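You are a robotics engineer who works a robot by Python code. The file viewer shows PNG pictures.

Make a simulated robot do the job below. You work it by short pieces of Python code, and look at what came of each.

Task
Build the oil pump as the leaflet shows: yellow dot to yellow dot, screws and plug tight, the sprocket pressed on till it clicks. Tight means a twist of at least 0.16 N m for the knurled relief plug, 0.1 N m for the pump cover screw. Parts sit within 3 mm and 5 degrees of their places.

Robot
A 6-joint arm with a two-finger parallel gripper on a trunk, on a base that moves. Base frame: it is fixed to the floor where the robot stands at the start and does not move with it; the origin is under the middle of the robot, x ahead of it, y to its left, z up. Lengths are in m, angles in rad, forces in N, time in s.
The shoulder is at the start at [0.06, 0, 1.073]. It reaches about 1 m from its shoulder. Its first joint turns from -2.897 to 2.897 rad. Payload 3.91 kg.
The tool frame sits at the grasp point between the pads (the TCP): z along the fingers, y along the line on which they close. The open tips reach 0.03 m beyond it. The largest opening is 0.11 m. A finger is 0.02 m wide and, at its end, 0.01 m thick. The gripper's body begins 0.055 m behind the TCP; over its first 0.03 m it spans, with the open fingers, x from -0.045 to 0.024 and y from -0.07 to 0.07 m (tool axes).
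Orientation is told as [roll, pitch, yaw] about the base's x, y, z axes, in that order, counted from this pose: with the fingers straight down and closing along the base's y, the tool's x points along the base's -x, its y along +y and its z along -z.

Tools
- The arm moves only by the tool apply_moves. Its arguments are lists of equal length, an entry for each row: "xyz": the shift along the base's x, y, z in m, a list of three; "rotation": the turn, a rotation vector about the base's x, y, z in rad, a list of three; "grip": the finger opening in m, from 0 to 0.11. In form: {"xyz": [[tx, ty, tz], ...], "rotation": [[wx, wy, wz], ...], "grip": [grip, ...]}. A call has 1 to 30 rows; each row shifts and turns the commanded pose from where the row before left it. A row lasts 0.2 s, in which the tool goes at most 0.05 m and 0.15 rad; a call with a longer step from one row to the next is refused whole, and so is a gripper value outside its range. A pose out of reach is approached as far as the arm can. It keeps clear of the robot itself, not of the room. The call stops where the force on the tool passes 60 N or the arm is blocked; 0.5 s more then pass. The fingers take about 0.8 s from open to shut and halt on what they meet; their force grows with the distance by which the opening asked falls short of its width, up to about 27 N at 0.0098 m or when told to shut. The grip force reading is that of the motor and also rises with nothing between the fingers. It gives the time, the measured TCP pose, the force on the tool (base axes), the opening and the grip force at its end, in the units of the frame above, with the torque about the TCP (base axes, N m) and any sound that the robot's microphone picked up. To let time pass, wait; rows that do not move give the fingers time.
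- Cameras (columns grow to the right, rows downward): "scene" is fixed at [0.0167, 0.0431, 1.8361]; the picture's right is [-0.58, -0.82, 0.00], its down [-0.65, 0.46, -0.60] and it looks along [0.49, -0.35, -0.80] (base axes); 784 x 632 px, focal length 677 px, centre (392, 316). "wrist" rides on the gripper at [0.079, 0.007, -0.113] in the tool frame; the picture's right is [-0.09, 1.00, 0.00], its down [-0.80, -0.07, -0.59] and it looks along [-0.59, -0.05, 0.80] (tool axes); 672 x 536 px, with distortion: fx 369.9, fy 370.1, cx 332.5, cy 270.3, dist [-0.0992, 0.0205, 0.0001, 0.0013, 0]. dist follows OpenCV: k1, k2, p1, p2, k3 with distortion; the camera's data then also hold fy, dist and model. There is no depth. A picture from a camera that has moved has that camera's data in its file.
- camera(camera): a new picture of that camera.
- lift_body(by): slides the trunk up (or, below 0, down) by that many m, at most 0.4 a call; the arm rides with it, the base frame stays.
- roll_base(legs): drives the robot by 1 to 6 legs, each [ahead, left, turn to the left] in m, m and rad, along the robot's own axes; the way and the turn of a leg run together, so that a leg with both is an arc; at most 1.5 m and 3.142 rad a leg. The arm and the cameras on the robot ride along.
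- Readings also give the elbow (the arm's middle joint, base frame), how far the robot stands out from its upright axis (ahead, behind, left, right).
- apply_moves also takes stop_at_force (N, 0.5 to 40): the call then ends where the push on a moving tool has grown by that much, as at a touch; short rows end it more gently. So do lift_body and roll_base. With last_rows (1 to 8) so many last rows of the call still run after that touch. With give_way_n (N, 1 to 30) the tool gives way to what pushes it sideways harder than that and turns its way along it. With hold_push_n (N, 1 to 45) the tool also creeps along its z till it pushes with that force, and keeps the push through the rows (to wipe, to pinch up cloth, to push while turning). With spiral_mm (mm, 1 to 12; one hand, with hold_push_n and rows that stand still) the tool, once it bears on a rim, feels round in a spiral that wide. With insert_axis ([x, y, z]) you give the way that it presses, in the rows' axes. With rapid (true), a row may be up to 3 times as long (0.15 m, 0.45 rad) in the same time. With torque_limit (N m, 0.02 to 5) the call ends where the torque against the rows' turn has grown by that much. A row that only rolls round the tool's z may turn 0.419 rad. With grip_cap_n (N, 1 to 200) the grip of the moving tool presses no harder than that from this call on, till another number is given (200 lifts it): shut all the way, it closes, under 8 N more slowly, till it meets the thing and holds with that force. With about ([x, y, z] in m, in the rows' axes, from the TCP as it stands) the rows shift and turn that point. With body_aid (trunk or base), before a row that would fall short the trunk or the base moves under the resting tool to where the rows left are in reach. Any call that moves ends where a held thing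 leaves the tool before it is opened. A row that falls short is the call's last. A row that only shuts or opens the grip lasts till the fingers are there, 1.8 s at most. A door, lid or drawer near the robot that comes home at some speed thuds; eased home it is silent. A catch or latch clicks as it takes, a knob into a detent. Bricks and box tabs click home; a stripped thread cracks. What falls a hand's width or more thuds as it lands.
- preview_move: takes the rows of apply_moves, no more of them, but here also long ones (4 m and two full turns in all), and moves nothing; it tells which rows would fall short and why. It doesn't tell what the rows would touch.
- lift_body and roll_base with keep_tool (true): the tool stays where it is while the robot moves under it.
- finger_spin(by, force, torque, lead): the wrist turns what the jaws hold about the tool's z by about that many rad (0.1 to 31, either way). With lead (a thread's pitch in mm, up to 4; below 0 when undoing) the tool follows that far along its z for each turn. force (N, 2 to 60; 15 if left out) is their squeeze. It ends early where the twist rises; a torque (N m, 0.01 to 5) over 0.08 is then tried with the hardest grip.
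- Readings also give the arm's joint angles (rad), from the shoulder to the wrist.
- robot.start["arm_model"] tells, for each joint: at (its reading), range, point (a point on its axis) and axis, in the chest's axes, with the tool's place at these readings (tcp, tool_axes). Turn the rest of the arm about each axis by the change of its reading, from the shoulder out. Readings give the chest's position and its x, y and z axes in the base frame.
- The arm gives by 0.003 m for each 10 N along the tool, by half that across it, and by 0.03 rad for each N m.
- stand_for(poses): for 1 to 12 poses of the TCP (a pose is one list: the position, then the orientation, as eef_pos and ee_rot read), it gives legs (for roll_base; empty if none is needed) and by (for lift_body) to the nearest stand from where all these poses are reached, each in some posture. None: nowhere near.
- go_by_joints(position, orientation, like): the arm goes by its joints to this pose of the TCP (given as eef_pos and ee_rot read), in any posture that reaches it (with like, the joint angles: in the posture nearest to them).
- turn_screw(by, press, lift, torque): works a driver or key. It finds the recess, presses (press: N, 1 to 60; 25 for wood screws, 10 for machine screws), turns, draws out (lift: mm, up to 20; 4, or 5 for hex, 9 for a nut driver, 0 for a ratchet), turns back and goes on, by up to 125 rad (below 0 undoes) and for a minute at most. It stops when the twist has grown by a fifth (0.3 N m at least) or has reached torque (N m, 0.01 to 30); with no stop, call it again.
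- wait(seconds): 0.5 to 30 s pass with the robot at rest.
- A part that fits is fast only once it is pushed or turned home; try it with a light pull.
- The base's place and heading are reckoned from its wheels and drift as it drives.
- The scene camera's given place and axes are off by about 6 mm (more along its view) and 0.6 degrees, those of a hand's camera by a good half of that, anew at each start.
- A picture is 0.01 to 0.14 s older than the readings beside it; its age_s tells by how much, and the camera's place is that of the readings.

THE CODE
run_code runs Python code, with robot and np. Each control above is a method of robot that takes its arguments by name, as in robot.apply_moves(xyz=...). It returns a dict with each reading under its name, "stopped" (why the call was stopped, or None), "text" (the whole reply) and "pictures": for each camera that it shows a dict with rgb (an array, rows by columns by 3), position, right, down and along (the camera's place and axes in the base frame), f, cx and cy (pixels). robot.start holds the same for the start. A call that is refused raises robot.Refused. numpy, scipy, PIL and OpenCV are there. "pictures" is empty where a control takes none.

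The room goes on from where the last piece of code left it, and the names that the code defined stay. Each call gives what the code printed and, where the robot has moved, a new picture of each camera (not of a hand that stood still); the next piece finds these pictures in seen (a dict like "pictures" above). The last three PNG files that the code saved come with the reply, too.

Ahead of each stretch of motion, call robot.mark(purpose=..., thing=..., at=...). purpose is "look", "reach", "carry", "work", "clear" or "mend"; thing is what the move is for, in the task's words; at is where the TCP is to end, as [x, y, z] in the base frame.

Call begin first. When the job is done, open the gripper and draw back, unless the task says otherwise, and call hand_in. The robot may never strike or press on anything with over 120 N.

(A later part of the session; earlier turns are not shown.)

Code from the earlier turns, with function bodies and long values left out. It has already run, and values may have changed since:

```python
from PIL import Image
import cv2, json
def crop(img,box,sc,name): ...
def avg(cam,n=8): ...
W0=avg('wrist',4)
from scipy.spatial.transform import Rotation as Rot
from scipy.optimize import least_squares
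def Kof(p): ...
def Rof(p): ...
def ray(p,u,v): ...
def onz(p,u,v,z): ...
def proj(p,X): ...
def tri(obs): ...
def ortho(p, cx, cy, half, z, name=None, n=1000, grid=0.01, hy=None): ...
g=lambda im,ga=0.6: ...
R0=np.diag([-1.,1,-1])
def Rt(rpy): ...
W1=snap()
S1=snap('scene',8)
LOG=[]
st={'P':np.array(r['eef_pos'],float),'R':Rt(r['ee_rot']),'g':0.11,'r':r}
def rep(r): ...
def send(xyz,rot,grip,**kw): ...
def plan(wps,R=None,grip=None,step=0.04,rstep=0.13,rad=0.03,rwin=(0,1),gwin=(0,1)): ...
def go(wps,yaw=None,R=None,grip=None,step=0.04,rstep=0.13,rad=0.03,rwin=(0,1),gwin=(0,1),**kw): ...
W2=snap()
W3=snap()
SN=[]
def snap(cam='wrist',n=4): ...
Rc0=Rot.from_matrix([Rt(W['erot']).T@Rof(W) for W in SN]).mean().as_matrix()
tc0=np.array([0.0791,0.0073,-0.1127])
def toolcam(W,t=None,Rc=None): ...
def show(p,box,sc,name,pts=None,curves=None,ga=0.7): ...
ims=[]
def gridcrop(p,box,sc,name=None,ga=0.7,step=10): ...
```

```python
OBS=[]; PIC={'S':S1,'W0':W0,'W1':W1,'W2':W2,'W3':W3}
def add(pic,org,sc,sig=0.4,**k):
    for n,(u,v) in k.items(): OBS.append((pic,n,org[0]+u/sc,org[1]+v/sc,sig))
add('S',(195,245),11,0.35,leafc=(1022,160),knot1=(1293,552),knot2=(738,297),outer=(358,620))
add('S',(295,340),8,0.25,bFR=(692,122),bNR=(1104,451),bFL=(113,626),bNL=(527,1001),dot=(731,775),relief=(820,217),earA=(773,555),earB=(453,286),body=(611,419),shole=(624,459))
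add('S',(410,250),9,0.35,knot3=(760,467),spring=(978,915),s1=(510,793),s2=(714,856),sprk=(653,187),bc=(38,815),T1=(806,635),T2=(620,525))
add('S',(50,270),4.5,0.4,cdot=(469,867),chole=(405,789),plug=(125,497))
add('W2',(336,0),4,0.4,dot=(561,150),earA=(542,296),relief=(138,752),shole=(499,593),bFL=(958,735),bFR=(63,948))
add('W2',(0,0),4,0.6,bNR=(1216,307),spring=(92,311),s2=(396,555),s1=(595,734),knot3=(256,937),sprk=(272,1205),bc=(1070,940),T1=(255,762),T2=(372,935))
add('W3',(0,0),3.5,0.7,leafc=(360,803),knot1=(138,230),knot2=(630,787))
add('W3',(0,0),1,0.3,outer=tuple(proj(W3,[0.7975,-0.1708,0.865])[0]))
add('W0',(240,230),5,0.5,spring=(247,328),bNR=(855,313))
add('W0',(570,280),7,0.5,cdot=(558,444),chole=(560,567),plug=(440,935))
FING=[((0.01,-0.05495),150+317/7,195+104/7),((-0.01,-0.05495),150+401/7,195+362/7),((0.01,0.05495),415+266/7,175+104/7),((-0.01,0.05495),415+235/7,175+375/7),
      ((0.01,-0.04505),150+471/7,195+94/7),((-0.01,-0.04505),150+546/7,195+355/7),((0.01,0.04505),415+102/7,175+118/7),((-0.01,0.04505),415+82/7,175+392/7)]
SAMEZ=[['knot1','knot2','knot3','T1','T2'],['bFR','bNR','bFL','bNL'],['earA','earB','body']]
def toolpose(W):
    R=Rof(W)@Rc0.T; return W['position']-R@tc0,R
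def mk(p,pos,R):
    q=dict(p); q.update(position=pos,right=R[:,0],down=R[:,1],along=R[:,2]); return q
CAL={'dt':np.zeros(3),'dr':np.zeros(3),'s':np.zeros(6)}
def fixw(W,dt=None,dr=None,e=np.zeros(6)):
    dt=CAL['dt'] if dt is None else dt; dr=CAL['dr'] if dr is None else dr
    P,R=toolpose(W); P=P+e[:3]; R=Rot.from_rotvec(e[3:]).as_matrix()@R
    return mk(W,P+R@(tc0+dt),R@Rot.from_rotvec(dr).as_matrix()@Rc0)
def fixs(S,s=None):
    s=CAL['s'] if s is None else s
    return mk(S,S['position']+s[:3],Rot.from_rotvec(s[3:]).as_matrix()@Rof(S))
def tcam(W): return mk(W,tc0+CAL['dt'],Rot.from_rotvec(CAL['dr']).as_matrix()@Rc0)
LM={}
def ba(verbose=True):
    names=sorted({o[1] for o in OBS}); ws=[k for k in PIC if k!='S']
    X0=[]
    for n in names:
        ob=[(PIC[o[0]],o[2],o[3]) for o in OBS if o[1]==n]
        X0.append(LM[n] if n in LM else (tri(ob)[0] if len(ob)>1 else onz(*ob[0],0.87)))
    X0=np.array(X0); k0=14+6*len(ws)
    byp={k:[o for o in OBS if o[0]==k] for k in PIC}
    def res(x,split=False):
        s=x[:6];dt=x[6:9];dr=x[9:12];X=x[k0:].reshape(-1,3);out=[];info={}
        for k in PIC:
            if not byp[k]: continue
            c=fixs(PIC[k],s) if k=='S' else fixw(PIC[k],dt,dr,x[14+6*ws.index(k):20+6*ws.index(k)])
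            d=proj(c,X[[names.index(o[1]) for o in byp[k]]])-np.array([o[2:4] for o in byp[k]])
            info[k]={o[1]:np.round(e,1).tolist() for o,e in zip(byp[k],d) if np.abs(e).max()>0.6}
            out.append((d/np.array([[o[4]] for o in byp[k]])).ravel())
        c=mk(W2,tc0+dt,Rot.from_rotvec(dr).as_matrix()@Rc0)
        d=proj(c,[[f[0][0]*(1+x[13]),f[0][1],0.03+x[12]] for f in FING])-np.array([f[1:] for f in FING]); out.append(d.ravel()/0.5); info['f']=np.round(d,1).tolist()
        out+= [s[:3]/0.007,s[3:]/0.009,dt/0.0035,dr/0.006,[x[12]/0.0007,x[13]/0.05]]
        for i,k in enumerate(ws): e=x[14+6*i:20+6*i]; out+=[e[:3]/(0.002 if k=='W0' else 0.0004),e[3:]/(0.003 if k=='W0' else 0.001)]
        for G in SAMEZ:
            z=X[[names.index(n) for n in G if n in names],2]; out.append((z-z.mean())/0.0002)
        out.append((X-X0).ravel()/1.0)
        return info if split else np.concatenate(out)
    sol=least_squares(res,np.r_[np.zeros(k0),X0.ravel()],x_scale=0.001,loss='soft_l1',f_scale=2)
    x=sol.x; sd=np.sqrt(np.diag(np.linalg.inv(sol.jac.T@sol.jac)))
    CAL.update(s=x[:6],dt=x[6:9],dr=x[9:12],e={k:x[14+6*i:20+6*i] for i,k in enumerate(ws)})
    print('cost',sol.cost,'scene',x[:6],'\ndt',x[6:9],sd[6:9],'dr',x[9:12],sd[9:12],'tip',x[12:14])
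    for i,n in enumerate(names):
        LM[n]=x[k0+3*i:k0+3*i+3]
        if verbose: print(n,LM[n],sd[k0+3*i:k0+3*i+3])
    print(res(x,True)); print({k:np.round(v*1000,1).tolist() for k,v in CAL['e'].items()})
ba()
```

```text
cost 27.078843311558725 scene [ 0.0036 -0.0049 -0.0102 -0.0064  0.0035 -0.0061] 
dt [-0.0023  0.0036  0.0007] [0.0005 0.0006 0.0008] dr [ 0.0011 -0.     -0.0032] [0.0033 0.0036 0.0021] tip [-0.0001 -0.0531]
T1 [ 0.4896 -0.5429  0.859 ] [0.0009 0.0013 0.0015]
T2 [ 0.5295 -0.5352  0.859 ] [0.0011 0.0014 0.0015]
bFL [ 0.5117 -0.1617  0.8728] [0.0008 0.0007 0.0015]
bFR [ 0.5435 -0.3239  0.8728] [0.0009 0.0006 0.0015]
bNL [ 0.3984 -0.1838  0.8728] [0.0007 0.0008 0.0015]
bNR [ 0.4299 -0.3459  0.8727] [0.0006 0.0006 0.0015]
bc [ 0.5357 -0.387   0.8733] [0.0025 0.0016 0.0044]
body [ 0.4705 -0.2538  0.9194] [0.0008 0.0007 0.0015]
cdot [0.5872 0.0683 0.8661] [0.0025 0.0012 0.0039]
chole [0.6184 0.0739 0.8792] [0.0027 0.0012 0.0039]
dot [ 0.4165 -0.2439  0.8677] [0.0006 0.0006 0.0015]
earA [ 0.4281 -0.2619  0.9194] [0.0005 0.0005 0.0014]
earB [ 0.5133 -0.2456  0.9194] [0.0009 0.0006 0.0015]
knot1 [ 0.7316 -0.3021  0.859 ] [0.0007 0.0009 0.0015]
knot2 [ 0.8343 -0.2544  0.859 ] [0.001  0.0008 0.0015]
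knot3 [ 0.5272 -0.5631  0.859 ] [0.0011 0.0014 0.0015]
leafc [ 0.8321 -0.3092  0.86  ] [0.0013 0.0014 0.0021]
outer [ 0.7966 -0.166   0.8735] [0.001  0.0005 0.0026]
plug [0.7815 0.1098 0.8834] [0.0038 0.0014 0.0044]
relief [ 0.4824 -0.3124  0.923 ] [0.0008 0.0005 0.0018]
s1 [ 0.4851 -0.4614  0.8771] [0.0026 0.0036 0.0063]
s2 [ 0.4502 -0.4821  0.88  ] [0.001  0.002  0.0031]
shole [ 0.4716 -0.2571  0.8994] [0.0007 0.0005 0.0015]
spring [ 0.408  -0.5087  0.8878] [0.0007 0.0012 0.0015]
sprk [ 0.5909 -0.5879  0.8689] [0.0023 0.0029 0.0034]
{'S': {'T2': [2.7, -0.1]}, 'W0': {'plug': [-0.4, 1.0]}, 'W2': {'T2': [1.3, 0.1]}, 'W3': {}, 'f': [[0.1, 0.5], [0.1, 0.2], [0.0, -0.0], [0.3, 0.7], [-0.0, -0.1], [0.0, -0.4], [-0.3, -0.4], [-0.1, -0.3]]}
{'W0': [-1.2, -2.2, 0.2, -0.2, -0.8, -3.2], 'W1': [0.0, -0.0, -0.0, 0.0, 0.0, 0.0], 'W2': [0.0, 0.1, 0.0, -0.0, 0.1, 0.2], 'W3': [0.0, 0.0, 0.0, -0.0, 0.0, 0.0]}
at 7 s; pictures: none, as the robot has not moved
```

```python
OBS[:]=[o for o in OBS if o[1]!='T2']
ba(False)
cs=np.array([(514,388),(657,345),(877,424),(962,545),(957,778),(867,897),(645,965),(505,917),(370,725),(371,576)])
uv=proj(W3,np.c_[0.85-cs[:,1]*8e-5,-0.117-cs[:,0]*8e-5,np.full(10,0.865)])
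F3=fixw(W3); Q=np.array([onz(F3,u,v,0.878) for u,v in uv]); c=Q.mean(0); print(c)
an=np.degrees(np.arctan2(Q[:,1]-c[1],Q[:,0]-c[0])); print(an,np.linalg.norm(Q-c,axis=1))
cav=np.degrees(np.angle(np.mean([np.exp(5j*np.angle(np.exp(1j*np.radians(an[i]))+np.exp(1j*np.radians(an[i+1])))) for i in range(0,10,2)])))/5
print('cavity',cav,'tooth',cav-36-72)
def circ(c,r,n=72): 
    t=np.linspace(0,2*np.pi,n,endpoint=False); return np.array(c)+np.c_[r*np.cos(t),r*np.sin(t),0*t]
show(F3,(230,80,380,230),7,'a.png',curves=[circ(c,0.029),circ([c[0],c[1],0.859],0.029)])
F2=fixw(W2)
ortho(dict(F2,rgb=g(F2['rgb'],.8)),0.472,-0.268,0.06,0.9194,'b.png',n=1200)
for k in ('body','relief','earA','earB','shole','knot1'): print(k,LM[k])
d=LM['bNR']+LM['bFR']-LM['bNL']-LM['bFL']; print(np.degrees(np.arctan2(d[1],d[0])))
```

```text
cost 12.0427185391569 scene [ 0.0034 -0.0069 -0.0108 -0.0051  0.003  -0.0053] 
dt [-0.0022  0.0038  0.0008] [0.0005 0.0006 0.0008] dr [ 0.002  -0.0009 -0.0027] [0.0033 0.0036 0.0021] tip [-0.0001 -0.0528]
{'S': {}, 'W0': {'plug': [-0.4, 1.0]}, 'W2': {}, 'W3': {}, 'f': [[0.0, 0.5], [0.1, 0.2], [0.0, -0.0], [0.3, 0.7], [-0.1, -0.1], [0.0, -0.4], [-0.3, -0.4], [-0.1, -0.3]]}
{'W0': [-1.1, -1.9, -0.0, -0.2, -0.8, -2.9], 'W1': [0.0, -0.0, 0.0, -0.0, -0.0, 0.0], 'W2': [0.0, 0.0, 0.0, -0.1, 0.1, 0.1], 'W3': [0.0, 0.0, -0.0, 0.0, 0.0, 0.0]}
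[ 0.7951 -0.1656  0.878 ]
[  30.7663    3.0077  -41.2214  -68.8321 -113.0303 -140.938   175.0556  147.4682  103.0445   75.3353] [0.0232 0.0232 0.0231 0.0231 0.0231 0.0231 0.0231 0.0231 0.0232 0.0233]
cavity 17.065562744752974 tooth -90.93443725524702
body [ 0.4704 -0.254   0.9197]
relief [ 0.4823 -0.3125  0.9233]
earA [ 0.4281 -0.2621  0.9197]
earB [ 0.5132 -0.2458  0.9197]
shole [ 0.4716 -0.2573  0.8997]
knot1 [ 0.7316 -0.3021  0.8591]
-78.94590826993756
at 7 s; pictures: a.png, b.png
```

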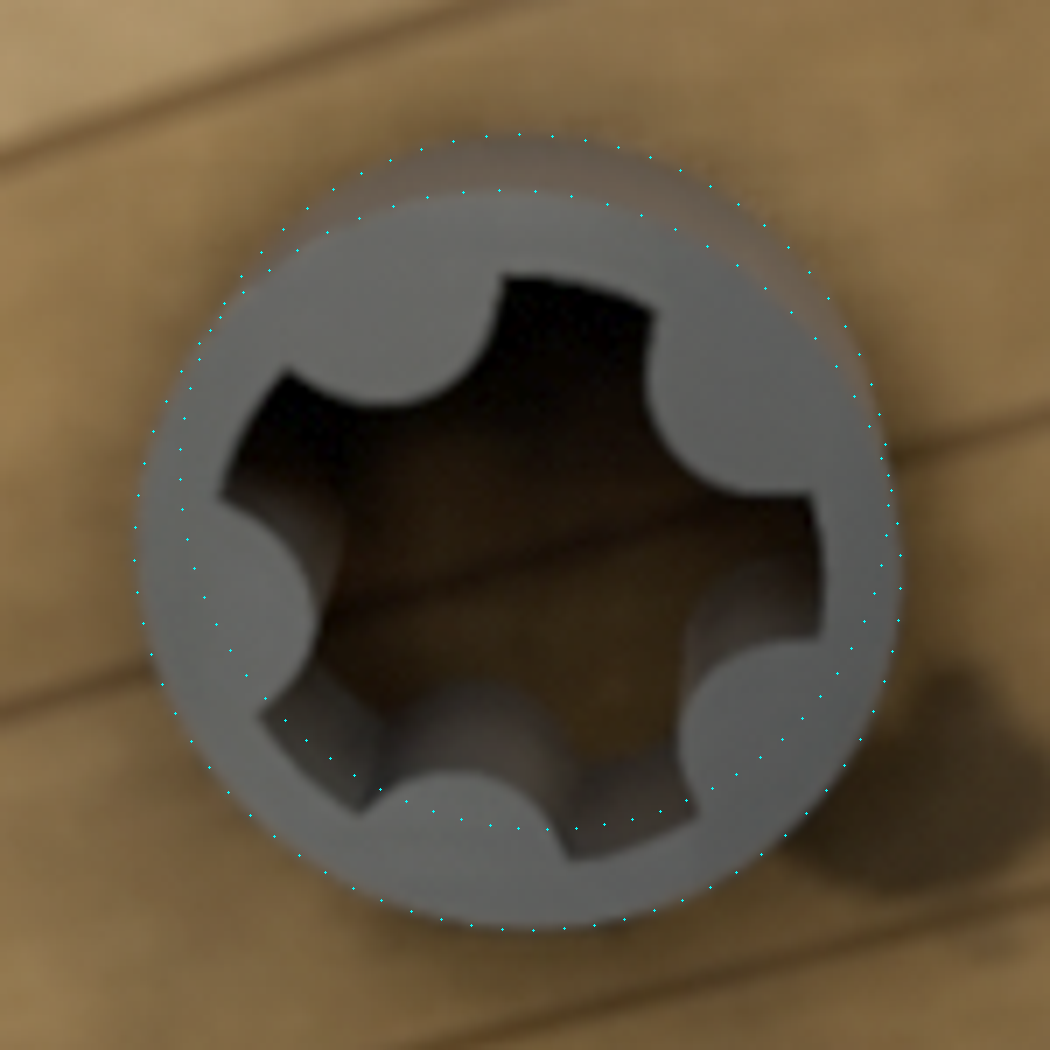

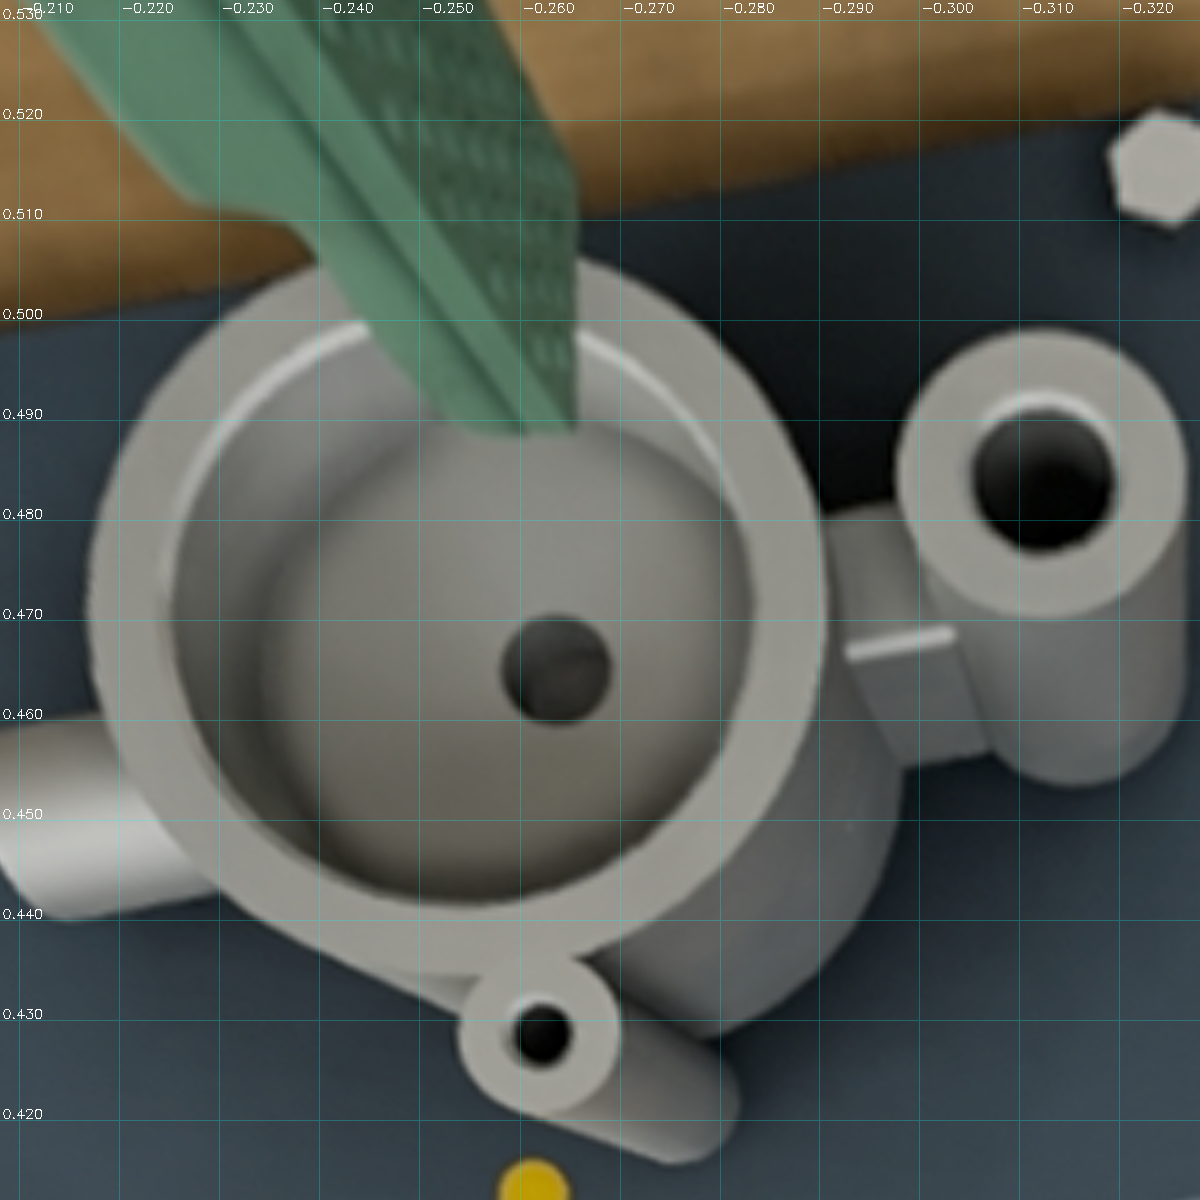

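```python
st['P']=st['P']+[-0.0014,-0.0008,0]
robot.mark(purpose='reach',thing='outer rotor',at=[0.7951,-0.1656,0.900])
r=go([[0.7951,-0.1656,0.925],[0.7951,-0.1656,0.900]],grip=0.072,step=0.02)
W4=snap(); P,R=toolpose(W4); print(P,Rot.from_matrix(R@R0).as_euler('xyz'))
F4=fixw(W4)
show(F4,(210,120,440,320),5,'a.png',pts=Q,curves=[circ(c,0.029),circ([c[0],c[1],0.859],0.029)])
```

```text
t 8.1 pos [0.7958, -0.1661, 0.8999] rot [-0.003, 0.006, -0.003] F [0.3, -1.4, 0.7] T [0.04, -0.02, 0.01] gap 0.072 gf 0.0 q [-0.016, 1.237, 0.0, 0.634, -0.003, 1.274, 0.019] | cmd [ 0.7951 -0.1656  0.9   ]
   >> joints allow a turn about the tool's z of: [2.967, -2.967]
[ 0.7967 -0.1642  0.9004] [-0.0009  0.0065  0.0004]
at 8 s; pictures: scene, wrist, a.png
```

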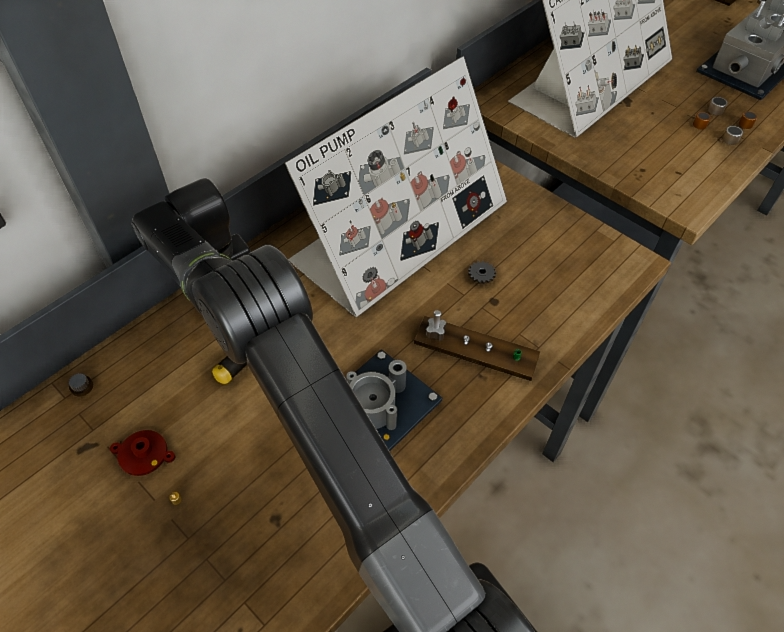

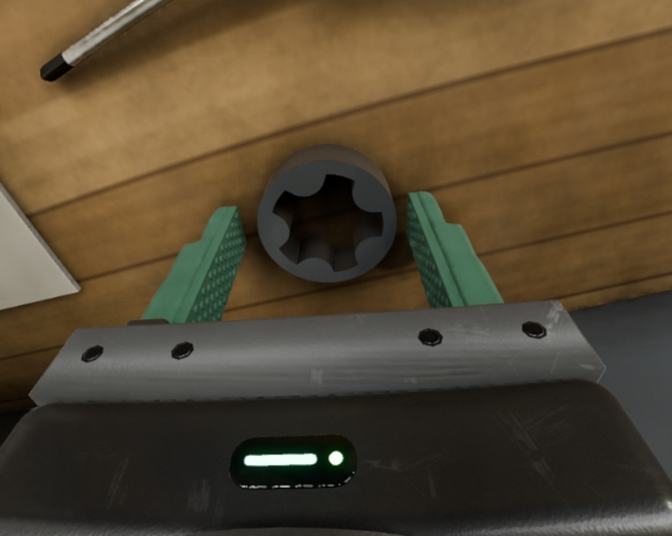

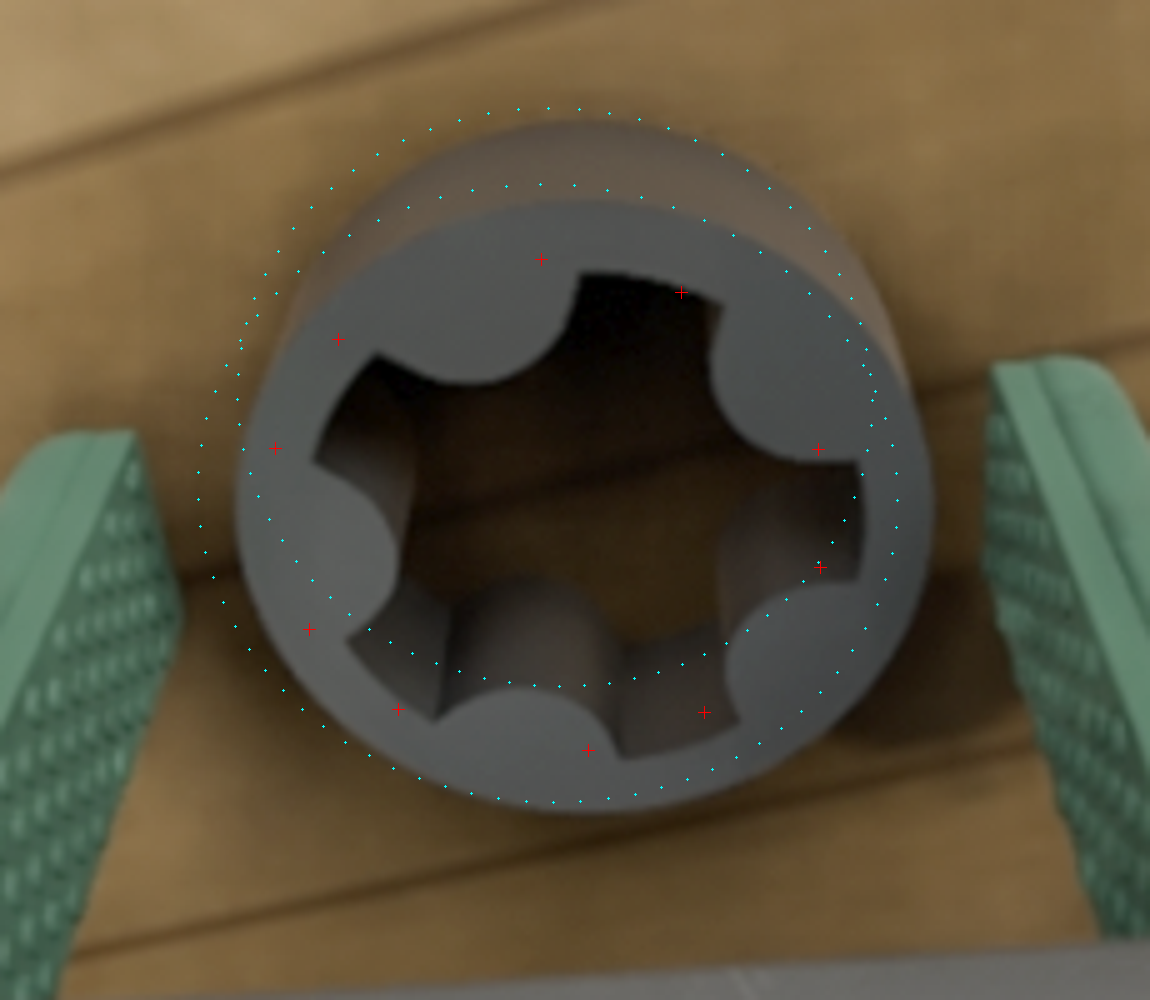

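```python
Z3=np.zeros(3)
r=send([[0,0.0015,0],Z3],[Z3,Z3],[0.064,0.0])
W5=snap()
assert 0.05<r['finger_gap']<0.06
robot.mark(purpose='carry',thing='outer rotor',at=[0.4708,-0.2538,0.951])
YO=np.radians(-78.95+90.93)
r=go([[0.795,-0.165,0.96],[0.60,-0.215,1.015],[0.4708,-0.2538,1.015]],yaw=YO,step=0.045,rad=0.05,rwin=(0.15,1))
W6=snap()
gridcrop(W6,(130,0,500,300),3.6,'a.png'); gridcrop(W5,(210,120,440,320),5,'b.png'); gridcrop(W6,(210,120,440,320),5,'c.png')
```

```text
t 9.3 pos [0.7966, -0.1636, 0.9004] rot [-0.005, 0.001, -0.001] F [-0.7, 0.8, -0.4] T [-0.05, -0.03, 0.0] gap 0.0573 gf 26.8 q [-0.019, 1.236, 0.0, 0.637, -0.005, 1.267, 0.021] | cmd [ 0.7951 -0.1641  0.9   ]
   >> joints allow a turn about the tool's z of: [2.967, -2.967]
t 12.0 pos [0.4746, -0.2568, 1.0129] rot [-0.005, 0.002, 0.202] F [0.1, 0.9, -2.6] T [-0.01, -0.01, 0.02] gap 0.0573 gf 27.0 q [0.194, 0.497, 0.0, 1.719, -0.007, 0.925, -0.393] | cmd [ 0.4708 -0.2538  1.015 ]
   >> joints allow a turn about the tool's z of: [3.316, -2.618]
at 12 s; pictures: scene, wrist, a.png, b.png, c.png
```

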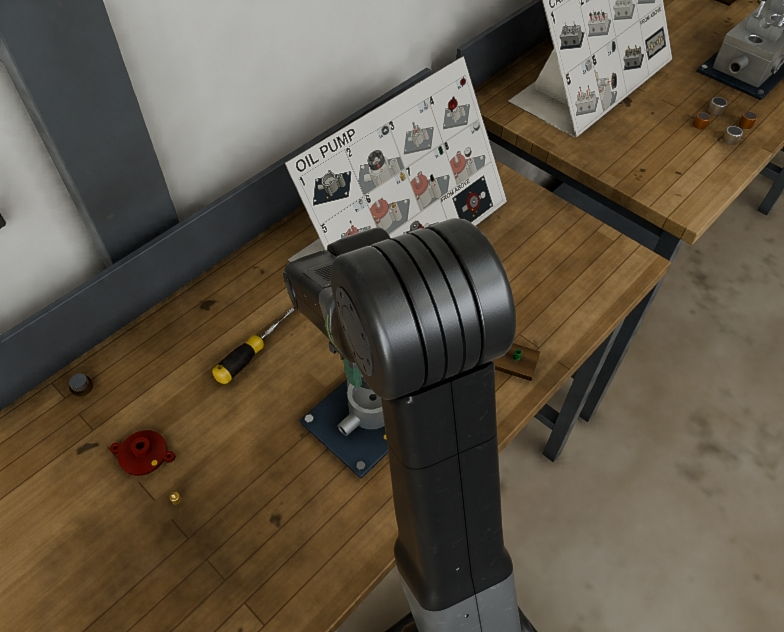

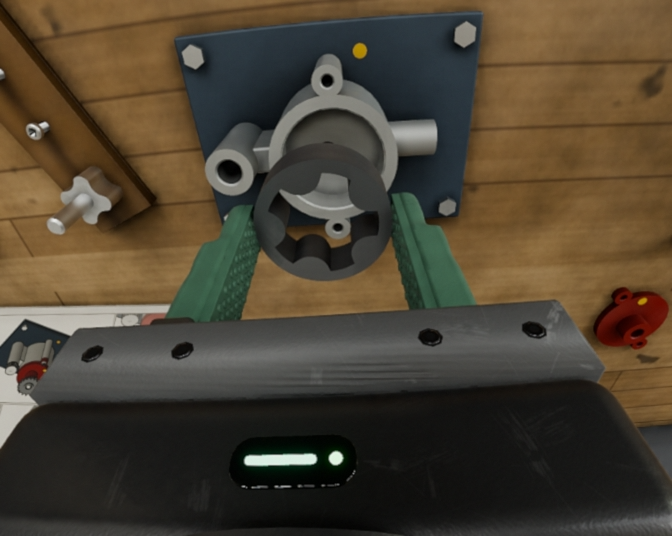

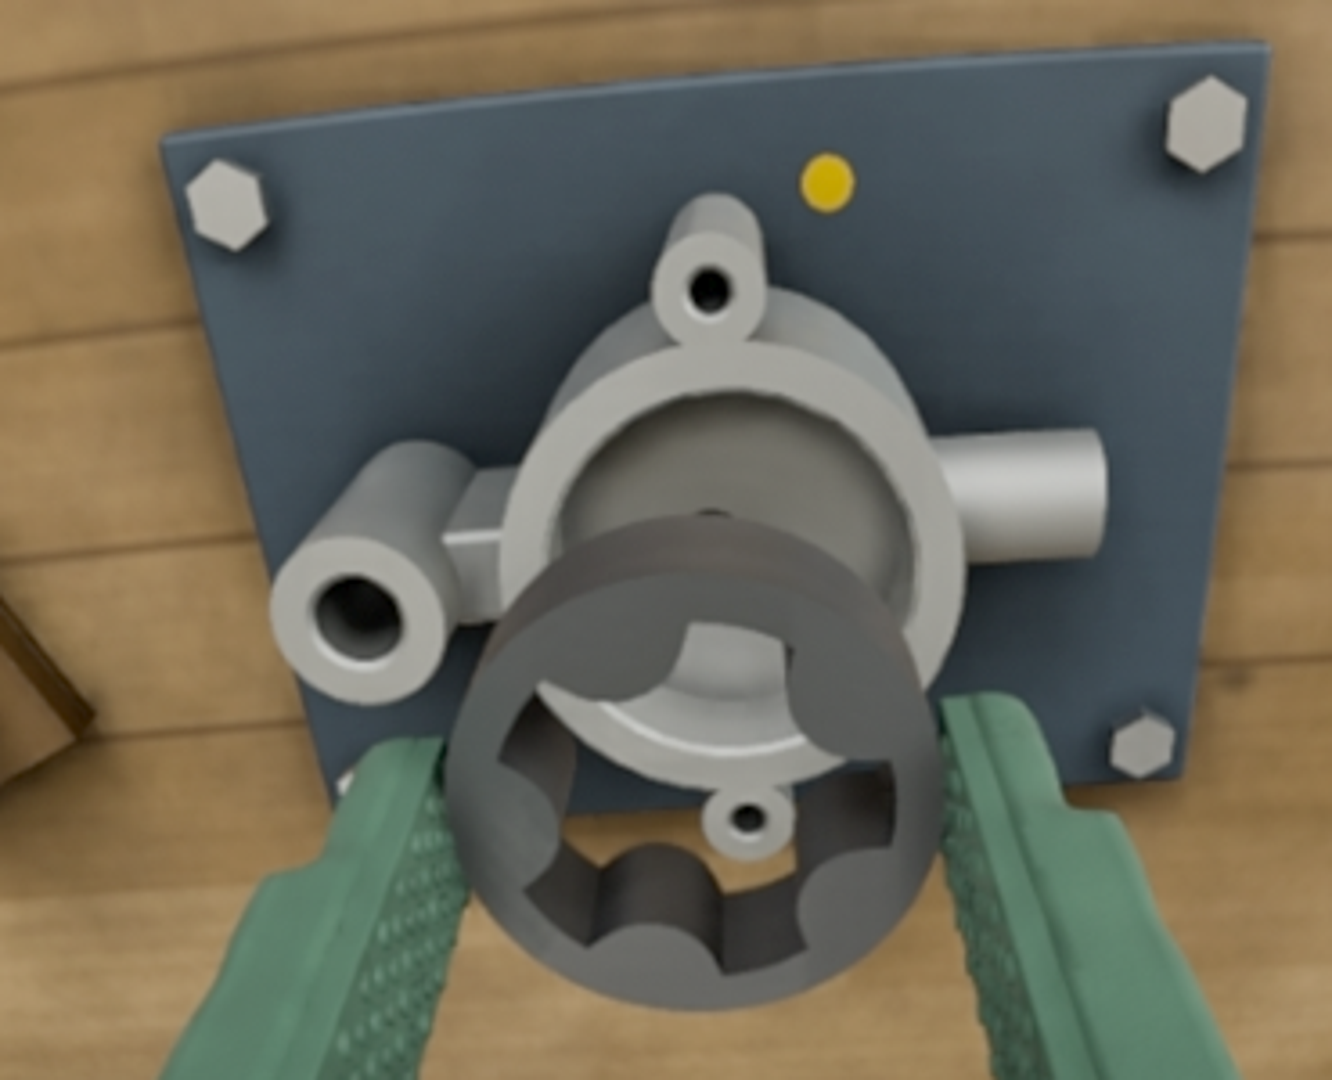

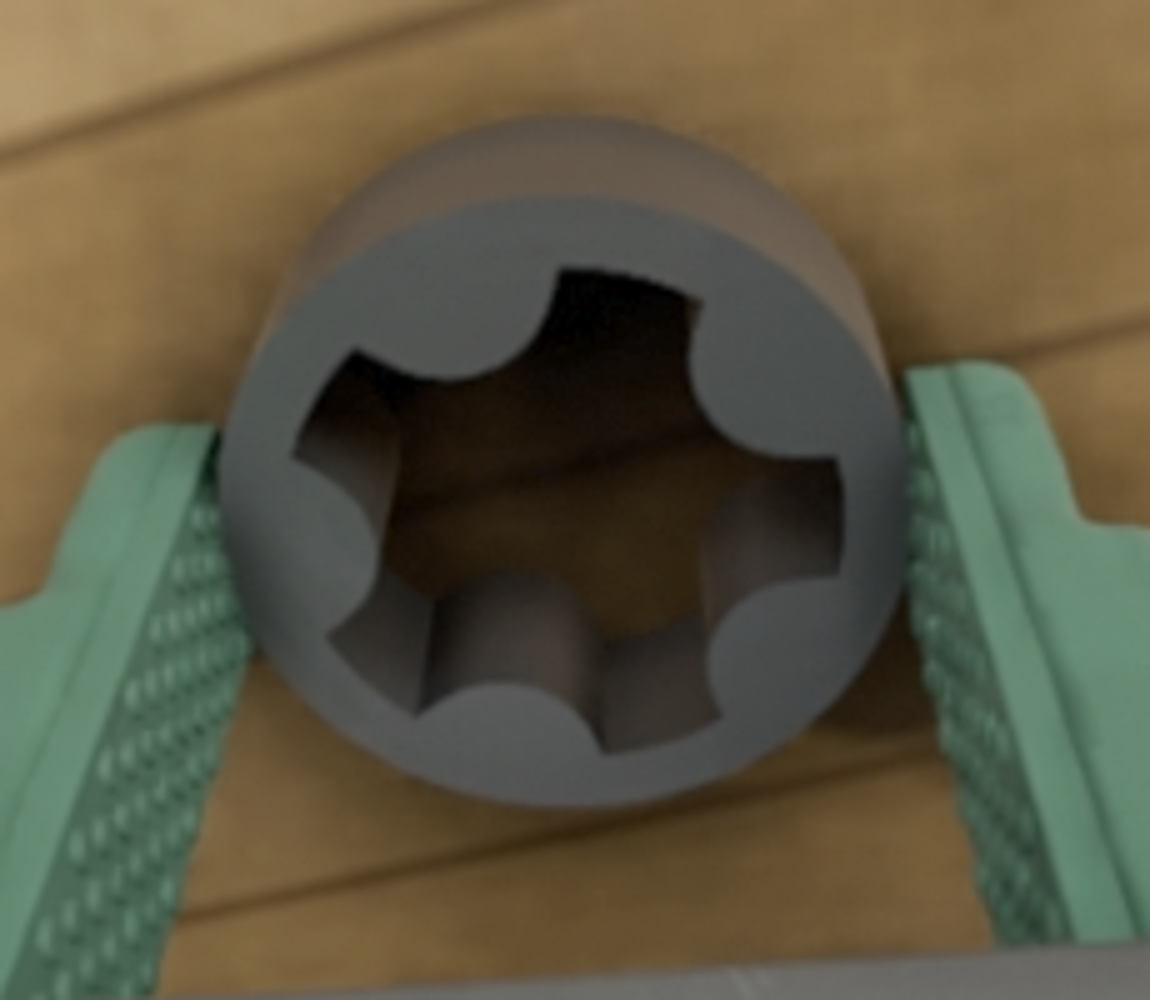

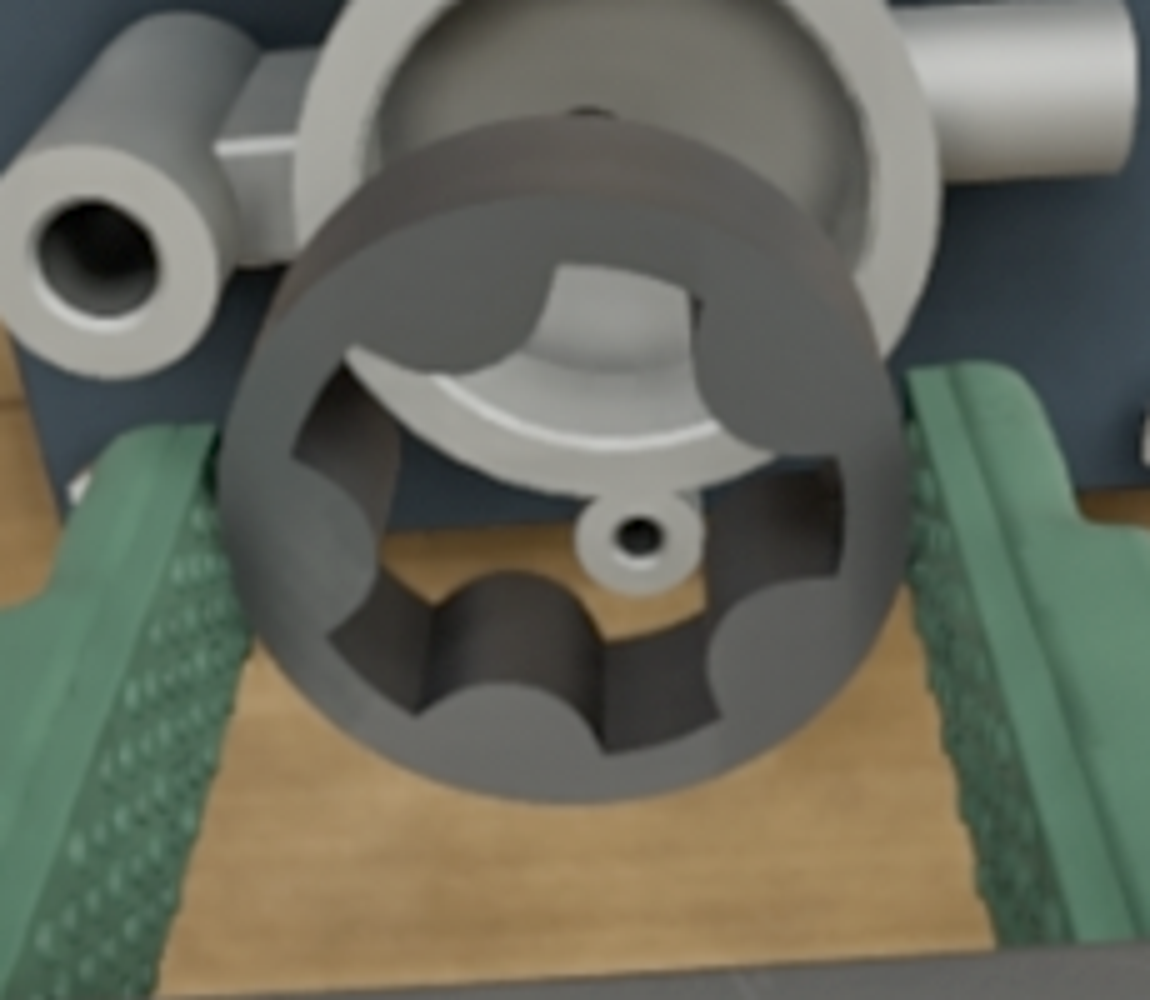

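```python
from scipy.ndimage import map_coordinates, gaussian_filter1d
def toolpose(W):
    R1=Rof(W)@Rc0.T; P1=W['position']-R1@tc0
    R=Rot.from_matrix([R1,Rt(W['erot'])]).mean().as_matrix()
    return (P1+W['epos'])/2,R
def sample(F,X):
    uv=proj(F,X.reshape(-1,3))-0.5
    return np.stack([map_coordinates(F['rgb'][...,k].astype(float),[uv[:,1],uv[:,0]],order=3,mode='nearest') for k in range(3)],-1).reshape(X.shape[:-1]+(3,))
def fitc(F,c,r,w=0.0015,ang=(0,360),sign=0,fixr=False,it=3,n=90,ch=None,quiet=False):
    c=np.array(c,float); t=np.radians(np.linspace(ang[0],ang[1],n,endpoint=False)); D=np.c_[np.cos(t),np.sin(t),0*t]
    for i in range(it):
        s=np.linspace(-w,w,61); I=sample(F,c+D[:,None,:]*(r+s)[None,:,None])
        if ch is not None: I=(I@np.array(ch,float))[...,None]
        G=gaussian_filter1d(I,2,axis=1,order=1,mode='nearest')
        G=np.linalg.norm(G,axis=2) if sign==0 else sign*G.mean(2)
        k=G.argmax(1); m=G.max(1); ok=(k>2)&(k<58)&(m>0.25*np.median(m))
        E=(c+D*(r+s[k])[:,None])[ok,:2]
        f=lambda x:np.linalg.norm(E-x[:2],axis=1)-(r if fixr else x[2])
        so=least_squares(f,np.r_[c[:2],r],loss='cauchy',f_scale=0.0003 if i==0 else 0.00012,x_scale=1e-3,gtol=1e-15)
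        c[:2]=so.x[:2]; r=r if fixr else so.x[2]; w=max(w*0.6,0.0008)
    if not quiet: print('  circle',c,'r %.4f'%r,'inl',int((np.abs(so.fun)<0.0002).sum()),'/',n)
    return c,r
def blob(F,c,rad=0.010):
    c=np.array(c,float)
    for i in range(3):
        s=np.linspace(-rad,rad,81); X,Y=np.meshgrid(s,s,indexing='ij'); I=sample(F,c+np.stack([X,Y,0*X],-1))[...,0]
        rr=np.hypot(X,Y); hi=np.percentile(I[rr<rad*.5],70); lo=np.percentile(I[rr<rad],15)
        M=((I>(hi+lo)/2)&(rr<rad)).astype(np.uint8)
        M=cv2.morphologyEx(M,cv2.MORPH_OPEN,np.ones((5,5),np.uint8)); n_,lab,sts,_=cv2.connectedComponentsWithStats(M); M=lab==(1+sts[1:,4].argmax())
        c[:2]+=[X[M].mean(),Y[M].mean()]
    print('  blob',c,'area r %.4f'%np.sqrt(M.sum()*(s[1]-s[0])**2/np.pi)); return c
def addX(pic,F,n,X,sig=0.25):
    OBS[:]=[o for o in OBS if not(o[0]==pic and o[1]==n)]
    u,v=proj(F,X)[0]; OBS.append((pic,n,u,v,sig))
PIC['W6']=W6
add('W6',(130,0),3.6,0.3,bNR=(227,205),bNL=(1206,123),bFL=(1142,746),dot=(827,183),earA=(709,292),earB=(748,820),relief=(358,619))
add('W6',(0,0),1,0.8,s1=(34,131.5),cdot=(642.5,301),chole=(638,334),bc=(156,200))
import inspect
SIGP,SIGR=0.0008,0.0018
def ba(verbose=True):
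    names=sorted({o[1] for o in OBS}); ws=[k for k in PIC if k!='S']
    X0=[]
    for n in names:
        ob=[(PIC[o[0]],o[2],o[3]) for o in OBS if o[1]==n]
        X0.append(LM[n] if n in LM else (tri(ob)[0] if len(ob)>1 else onz(*ob[0],0.87)))
    X0=np.array(X0); k0=14+6*len(ws)
    byp={k:[o for o in OBS if o[0]==k] for k in PIC}; TP={k:toolpose(PIC[k]) for k in ws}
    def res(x,split=False):
        s=x[:6];dt=x[6:9];dr=x[9:12];X=x[k0:].reshape(-1,3);out=[];info={};Rc=Rot.from_rotvec(dr).as_matrix()@Rc0
        for k in PIC:
            if not byp[k]: continue
            if k=='S': c=fixs(PIC[k],s)
            else:
                e=x[14+6*ws.index(k):20+6*ws.index(k)];P,R=TP[k];R=cv2.Rodrigues(e[3:])[0]@R;c=mk(PIC[k],P+e[:3]+R@(tc0+dt),R@Rc)
            d=proj(c,X[[names.index(o[1]) for o in byp[k]]])-np.array([o[2:4] for o in byp[k]])
            if split: info[k]={o[1]:np.round(e,1).tolist() for o,e in zip(byp[k],d) if np.abs(e).max()>0.5}
            out.append((d/np.array([[o[4]] for o in byp[k]])).ravel())
        c=mk(W2,tc0+dt,Rc)
        d=proj(c,[[f[0][0]*(1+x[13]),f[0][1],0.03+x[12]] for f in FING])-np.array([f[1:] for f in FING]); out.append(d.ravel()/0.5); info['f']=np.round(d,1).tolist()
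        out+= [s[:3]/0.007,s[3:]/0.009,dt/0.0035,dr/0.006,[x[12]/0.0007,x[13]/0.05]]
        for i,k in enumerate(ws): e=x[14+6*i:20+6*i]; out+=[e[:3]/(0.002 if k=='W0' else SIGP),e[3:]/(0.003 if k=='W0' else SIGR)]
        for G in SAMEZ:
            z=X[[names.index(n) for n in G if n in names],2]; out.append((z-z.mean())/0.0001)
        out.append((X-X0).ravel()/1.0)
        return info if split else np.concatenate(out)
    sol=least_squares(res,np.r_[CAL['s'],CAL['dt'],CAL['dr'],np.zeros(k0-12),X0.ravel()],x_scale=0.001,loss='soft_l1',f_scale=2)
    x=sol.x; sd=np.sqrt(np.diag(np.linalg.inv(sol.jac.T@sol.jac)))
    CAL.update(s=x[:6],dt=x[6:9],dr=x[9:12],e={k:x[14+6*i:20+6*i] for i,k in enumerate(ws)})
    print('cost',sol.cost,'scene',x[:6],'\ndt',x[6:9],sd[6:9],'dr',x[9:12],sd[9:12],'tip',x[12:14])
    for i,n in enumerate(names):
        LM[n]=x[k0+3*i:k0+3*i+3]
        if verbose: print(n,LM[n],sd[k0+3*i:k0+3*i+3])
    print(res(x,True)); print({k:np.round(v*1000,1).tolist() for k,v in CAL['e'].items()})
ba(False)
FF=lambda k: fixs(PIC[k]) if k=='S' else fixw(PIC[k],e=CAL['e'][k])
for k,bl,ci in (('W2',['bNR','bFL','bFR','dot'],['body','earA','relief']),('W6',['bNR','bFL','bNL','dot'],['body','earA','earB','relief'])):
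    F=FF(k); print(k)
    for n in bl: addX(k,F,n,blob(F,LM[n],0.009))
    for n in ci: addX(k,F,n,fitc(F,LM[n],{'body':0.037,'relief':0.014}.get(n,0.008),w=0.001,sign=-1)[0])
ba()
T6=tcam(W6)
print(fitc(T6,[0,0,0.022],0.029,ang=(100,260)))
```

```text
cost 25.121848334105543 scene [ 0.0049 -0.0063 -0.0067 -0.0039  0.005  -0.006 ] 
dt [-0.0021  0.0039  0.001 ] [0.0005 0.0006 0.0008] dr [ 0.0027 -0.0022 -0.0026] [0.003  0.0034 0.0019] tip [-0.0001 -0.0523]
{'S': {'bc': [-0.5, 0.3]}, 'W0': {'cdot': [0.0, -0.5], 'plug': [-0.4, 1.0]}, 'W2': {'bc': [-0.1, -1.2]}, 'W3': {}, 'W6': {'bc': [-1.7, 3.6]}, 'f': [[0.0, 0.5], [0.1, 0.2], [0.0, 0.0], [0.3, 0.7], [-0.1, -0.1], [0.0, -0.5], [-0.3, -0.4], [-0.1, -0.2]]}
{'W0': [-1.3, -1.1, -0.3, 0.7, -0.9, -3.1], 'W1': [-0.0, 0.0, -0.0, 0.0, -0.0, -0.0], 'W2': [0.3, -0.1, -0.3, 0.4, 0.8, -0.3], 'W3': [0.0, 0.1, 0.1, -0.1, 0.1, 0.1], 'W6': [-0.2, 0.2, 0.3, -0.9, -0.8, 1.0]}
W2
  blob [ 0.4309 -0.3457  0.8726] area r 0.0066
  blob [ 0.5133 -0.1612  0.8725] area r 0.0066
  blob [ 0.5448 -0.324   0.8725] area r 0.0067
  blob [ 0.4175 -0.2435  0.8676] area r 0.0043
  circle [ 0.4722 -0.2534  0.9196] r 0.0370 inl 68 / 90
  circle [ 0.4295 -0.2616  0.9196] r 0.0081 inl 66 / 90
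  circle [ 0.4836 -0.3122  0.9233] r 0.0141 inl 87 / 90
W6
  blob [ 0.4307 -0.346   0.8726] area r 0.0066
  blob [ 0.5134 -0.161   0.8725] area r 0.0066
  blob [ 0.3995 -0.1829  0.8726] area r 0.0066
  blob [ 0.4173 -0.2436  0.8676] area r 0.0044
  circle [ 0.4722 -0.2533  0.9196] r 0.0371 inl 58 / 90
  circle [ 0.4293 -0.2615  0.9196] r 0.0081 inl 63 / 90
  circle [ 0.5148 -0.2452  0.9196] r 0.0081 inl 64 / 90
  circle [ 0.4836 -0.3124  0.9233] r 0.0142 inl 87 / 90
cost 24.921325190632828 scene [ 0.0066 -0.0058 -0.0052 -0.0039  0.0067 -0.0064] 
dt [-0.0019  0.0039  0.001 ] [0.0005 0.0005 0.0008] dr [ 0.0025 -0.0032 -0.0027] [0.0028 0.0033 0.0019] tip [-0.0001 -0.0518]
T1 [ 0.4902 -0.5432  0.8591] [0.001  0.0014 0.0016]
bFL [ 0.5133 -0.1611  0.8728] [0.0008 0.0007 0.0014]
bFR [ 0.5448 -0.3239  0.8728] [0.0009 0.0007 0.0014]
bNL [ 0.3997 -0.183   0.8728] [0.0007 0.0007 0.0014]
bNR [ 0.4308 -0.3458  0.8728] [0.0006 0.0007 0.0014]
bc [ 0.5415 -0.3896  0.8639] [0.0026 0.0016 0.0045]
body [ 0.4721 -0.2534  0.9197] [0.0007 0.0005 0.0013]
cdot [0.5895 0.0697 0.8651] [0.0015 0.0013 0.0022]
chole [0.6205 0.0753 0.8791] [0.0016 0.0013 0.0022]
dot [ 0.4175 -0.2436  0.8679] [0.0007 0.0006 0.0015]
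earA [ 0.4294 -0.2616  0.9197] [0.0006 0.0006 0.0013]
earB [ 0.5148 -0.2452  0.9197] [0.0008 0.0005 0.0013]
knot1 [ 0.7328 -0.3014  0.8591] [0.001  0.0011 0.0016]
knot2 [ 0.8356 -0.2537  0.8591] [0.0013 0.001  0.0016]
knot3 [ 0.5279 -0.5636  0.8591] [0.0011 0.0015 0.0016]
leafc [ 0.8333 -0.3086  0.86  ] [0.0015 0.0015 0.0022]
outer [ 0.7974 -0.1651  0.8747] [0.0013 0.0008 0.0027]
plug [0.7838 0.1112 0.8834] [0.0026 0.0015 0.0029]
relief [ 0.4835 -0.3122  0.9238] [0.0007 0.0006 0.0015]
s1 [ 0.4834 -0.4582  0.8831] [0.0013 0.0019 0.0029]
s2 [ 0.4502 -0.481   0.8821] [0.0011 0.0021 0.0031]
shole [ 0.4727 -0.2568  0.8995] [0.0007 0.0006 0.0015]
spring [ 0.4083 -0.5083  0.8886] [0.0008 0.0012 0.0015]
sprk [ 0.5893 -0.5854  0.8726] [0.0022 0.0029 0.0034]
{'S': {'bc': [-0.5, 0.3]}, 'W0': {'cdot': [-0.0, -0.5], 'plug': [-0.4, 1.0]}, 'W2': {'bc': [-0.1, -1.2]}, 'W3': {}, 'W6': {'cdot': [0.2, 0.5], 'bc': [-1.8, 3.8]}, 'f': [[0.0, 0.4], [0.1, 0.2], [0.0, 0.0], [0.3, 0.7], [-0.1, -0.1], [0.0, -0.5], [-0.3, -0.4], [-0.1, -0.2]]}
{'W0': [-1.2, -1.0, -0.4, 0.4, -0.7, -3.2], 'W1': [0.0, -0.0, 0.0, -0.0, 0.0, -0.0], 'W2': [0.2, -0.1, -0.0, 0.3, 0.6, -0.1], 'W3': [0.0, 0.2, 0.1, -0.1, 0.1, 0.1], 'W6': [-0.1, 0.1, 0.0, -0.7, -0.8, 0.8]}
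  circle [0.0008 0.0001 0.022 ] r 0.0288 inl 82 / 90
(array([0.0008, 0.0001, 0.022 ]), np.float64(0.028754471207058884))
at 12 s; pictures: none, as the robot has not moved
```

```python
OBS[:]=[o for o in OBS if o[1]!='bc']
print(r['chest position'],r['chest axes'],r['robot x, y, heading'])
def truepose(W,e):
    P,R=toolpose(W); return P+e[:3],Rot.from_rotvec(e[3:]).as_matrix()@R
rpy=lambda R:Rot.from_matrix(R@R0).as_euler('xyz')
RAD={'body':0.03705,'relief':0.0141,'earA':0.0081,'earB':0.0081}
def locate(W,names,key=None):
    e=np.zeros(6)
    for it in range(2):
        F=fixw(W,e=e); uv=[]
        import io,contextlib
        with contextlib.redirect_stdout(io.StringIO()):
            for n in names:
                X=fitc(F,LM[n],RAD[n],w=0.002 if it==0 else 0.001,sign=-1,fixr=True)[0] if n in RAD else blob(F,LM[n],0.009)
                uv.append(proj(F,X)[0])
        uv=np.array(uv); XX=np.array([LM[n] for n in names])
        f=lambda e:np.r_[(proj(fixw(W,e=e),XX)-uv).ravel()/0.25,e[:3]/0.001,e[3:]/SIGR]
        so=least_squares(f,e,x_scale=1e-3,loss='soft_l1',f_scale=2); e=so.x
    P,R=truepose(W,e); W['e']=e
    print('located',P,rpy(R),'cmd',st['P'],rpy(st['R']),'\n  e',np.round(e*1e3,1),'res',dict(zip(names,np.round(so.fun[:-6].reshape(-1,2)*.25,1).tolist())))
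    if key:
        PIC[key]=W; OBS[:]=[o for o in OBS if o[0]!=key]
        for n,q,rs in zip(names,uv,so.fun[:-6].reshape(-1,2)*.25):
            if np.abs(rs).max()<1: OBS.append((key,n,q[0],q[1],0.25))
    return fixw(W,e=e),P,R
P,R=truepose(W6,CAL['e']['W6']); print(P,rpy(R),st['P'])
st['P']=P.copy()
r=go([[0.4724,-0.2534,0.985],[0.4724,-0.2534,0.9655]],R=Rt([0.004,0,YO+0.005]),step=0.02)
st['R']=Rt([0,0,YO])
W7=snap(); F7,P,R=locate(W7,['bNR','bNL','dot','earA','relief'],'W7')
print('rotor bottom',P+R@[0.0004,0.0001,0.0416],LM['body'])
show(F7,(170,90,470,320),4.4,'a.png',curves=[circ(LM['body'],0.0295),circ(LM['body'],0.037)])
```

```text
[0.0157, -0.1122, 1.073] [[1.0, -0.0008, -0.0009], [0.0008, 1.0, 0.0004], [0.0009, -0.0004, 1.0]] [0.0195, -0.1098, -0.003]
[ 0.4744 -0.2567  1.0134] [-0.0043  0.0011  0.2036] [ 0.4708 -0.2538  1.015 ]
t 13.2 pos [0.4717, -0.252, 0.9683] rot [-0.005, 0.003, 0.211] F [0.4, 0.5, -1.8] T [0.0, -0.03, 0.0] gap 0.0573 gf 26.8 q [0.183, 0.578, 0.0, 1.768, -0.007, 0.794, -0.391] | cmd [ 0.4724 -0.2534  0.9655]
   >> joints allow a turn about the tool's z of: [3.316, -2.618]
located [ 0.4727 -0.2521  0.9679] [-0.004   0.0019  0.2124] cmd [ 0.4724 -0.2534  0.9655] [0.     0.     0.2091] 
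  e [ 0.5 -0.3 -0.9  0.3 -0.4  0.8] res {'bNR': [0.1, -0.0], 'bNL': [0.0, -0.0], 'dot': [-0.0, 0.1], 'earA': [-0.1, -0.1], 'relief': [0.1, 0.1]}
rotor bottom [ 0.4722 -0.2523  0.9263] [ 0.4721 -0.2534  0.9197]
at 13 s; pictures: scene, wrist, a.png
```

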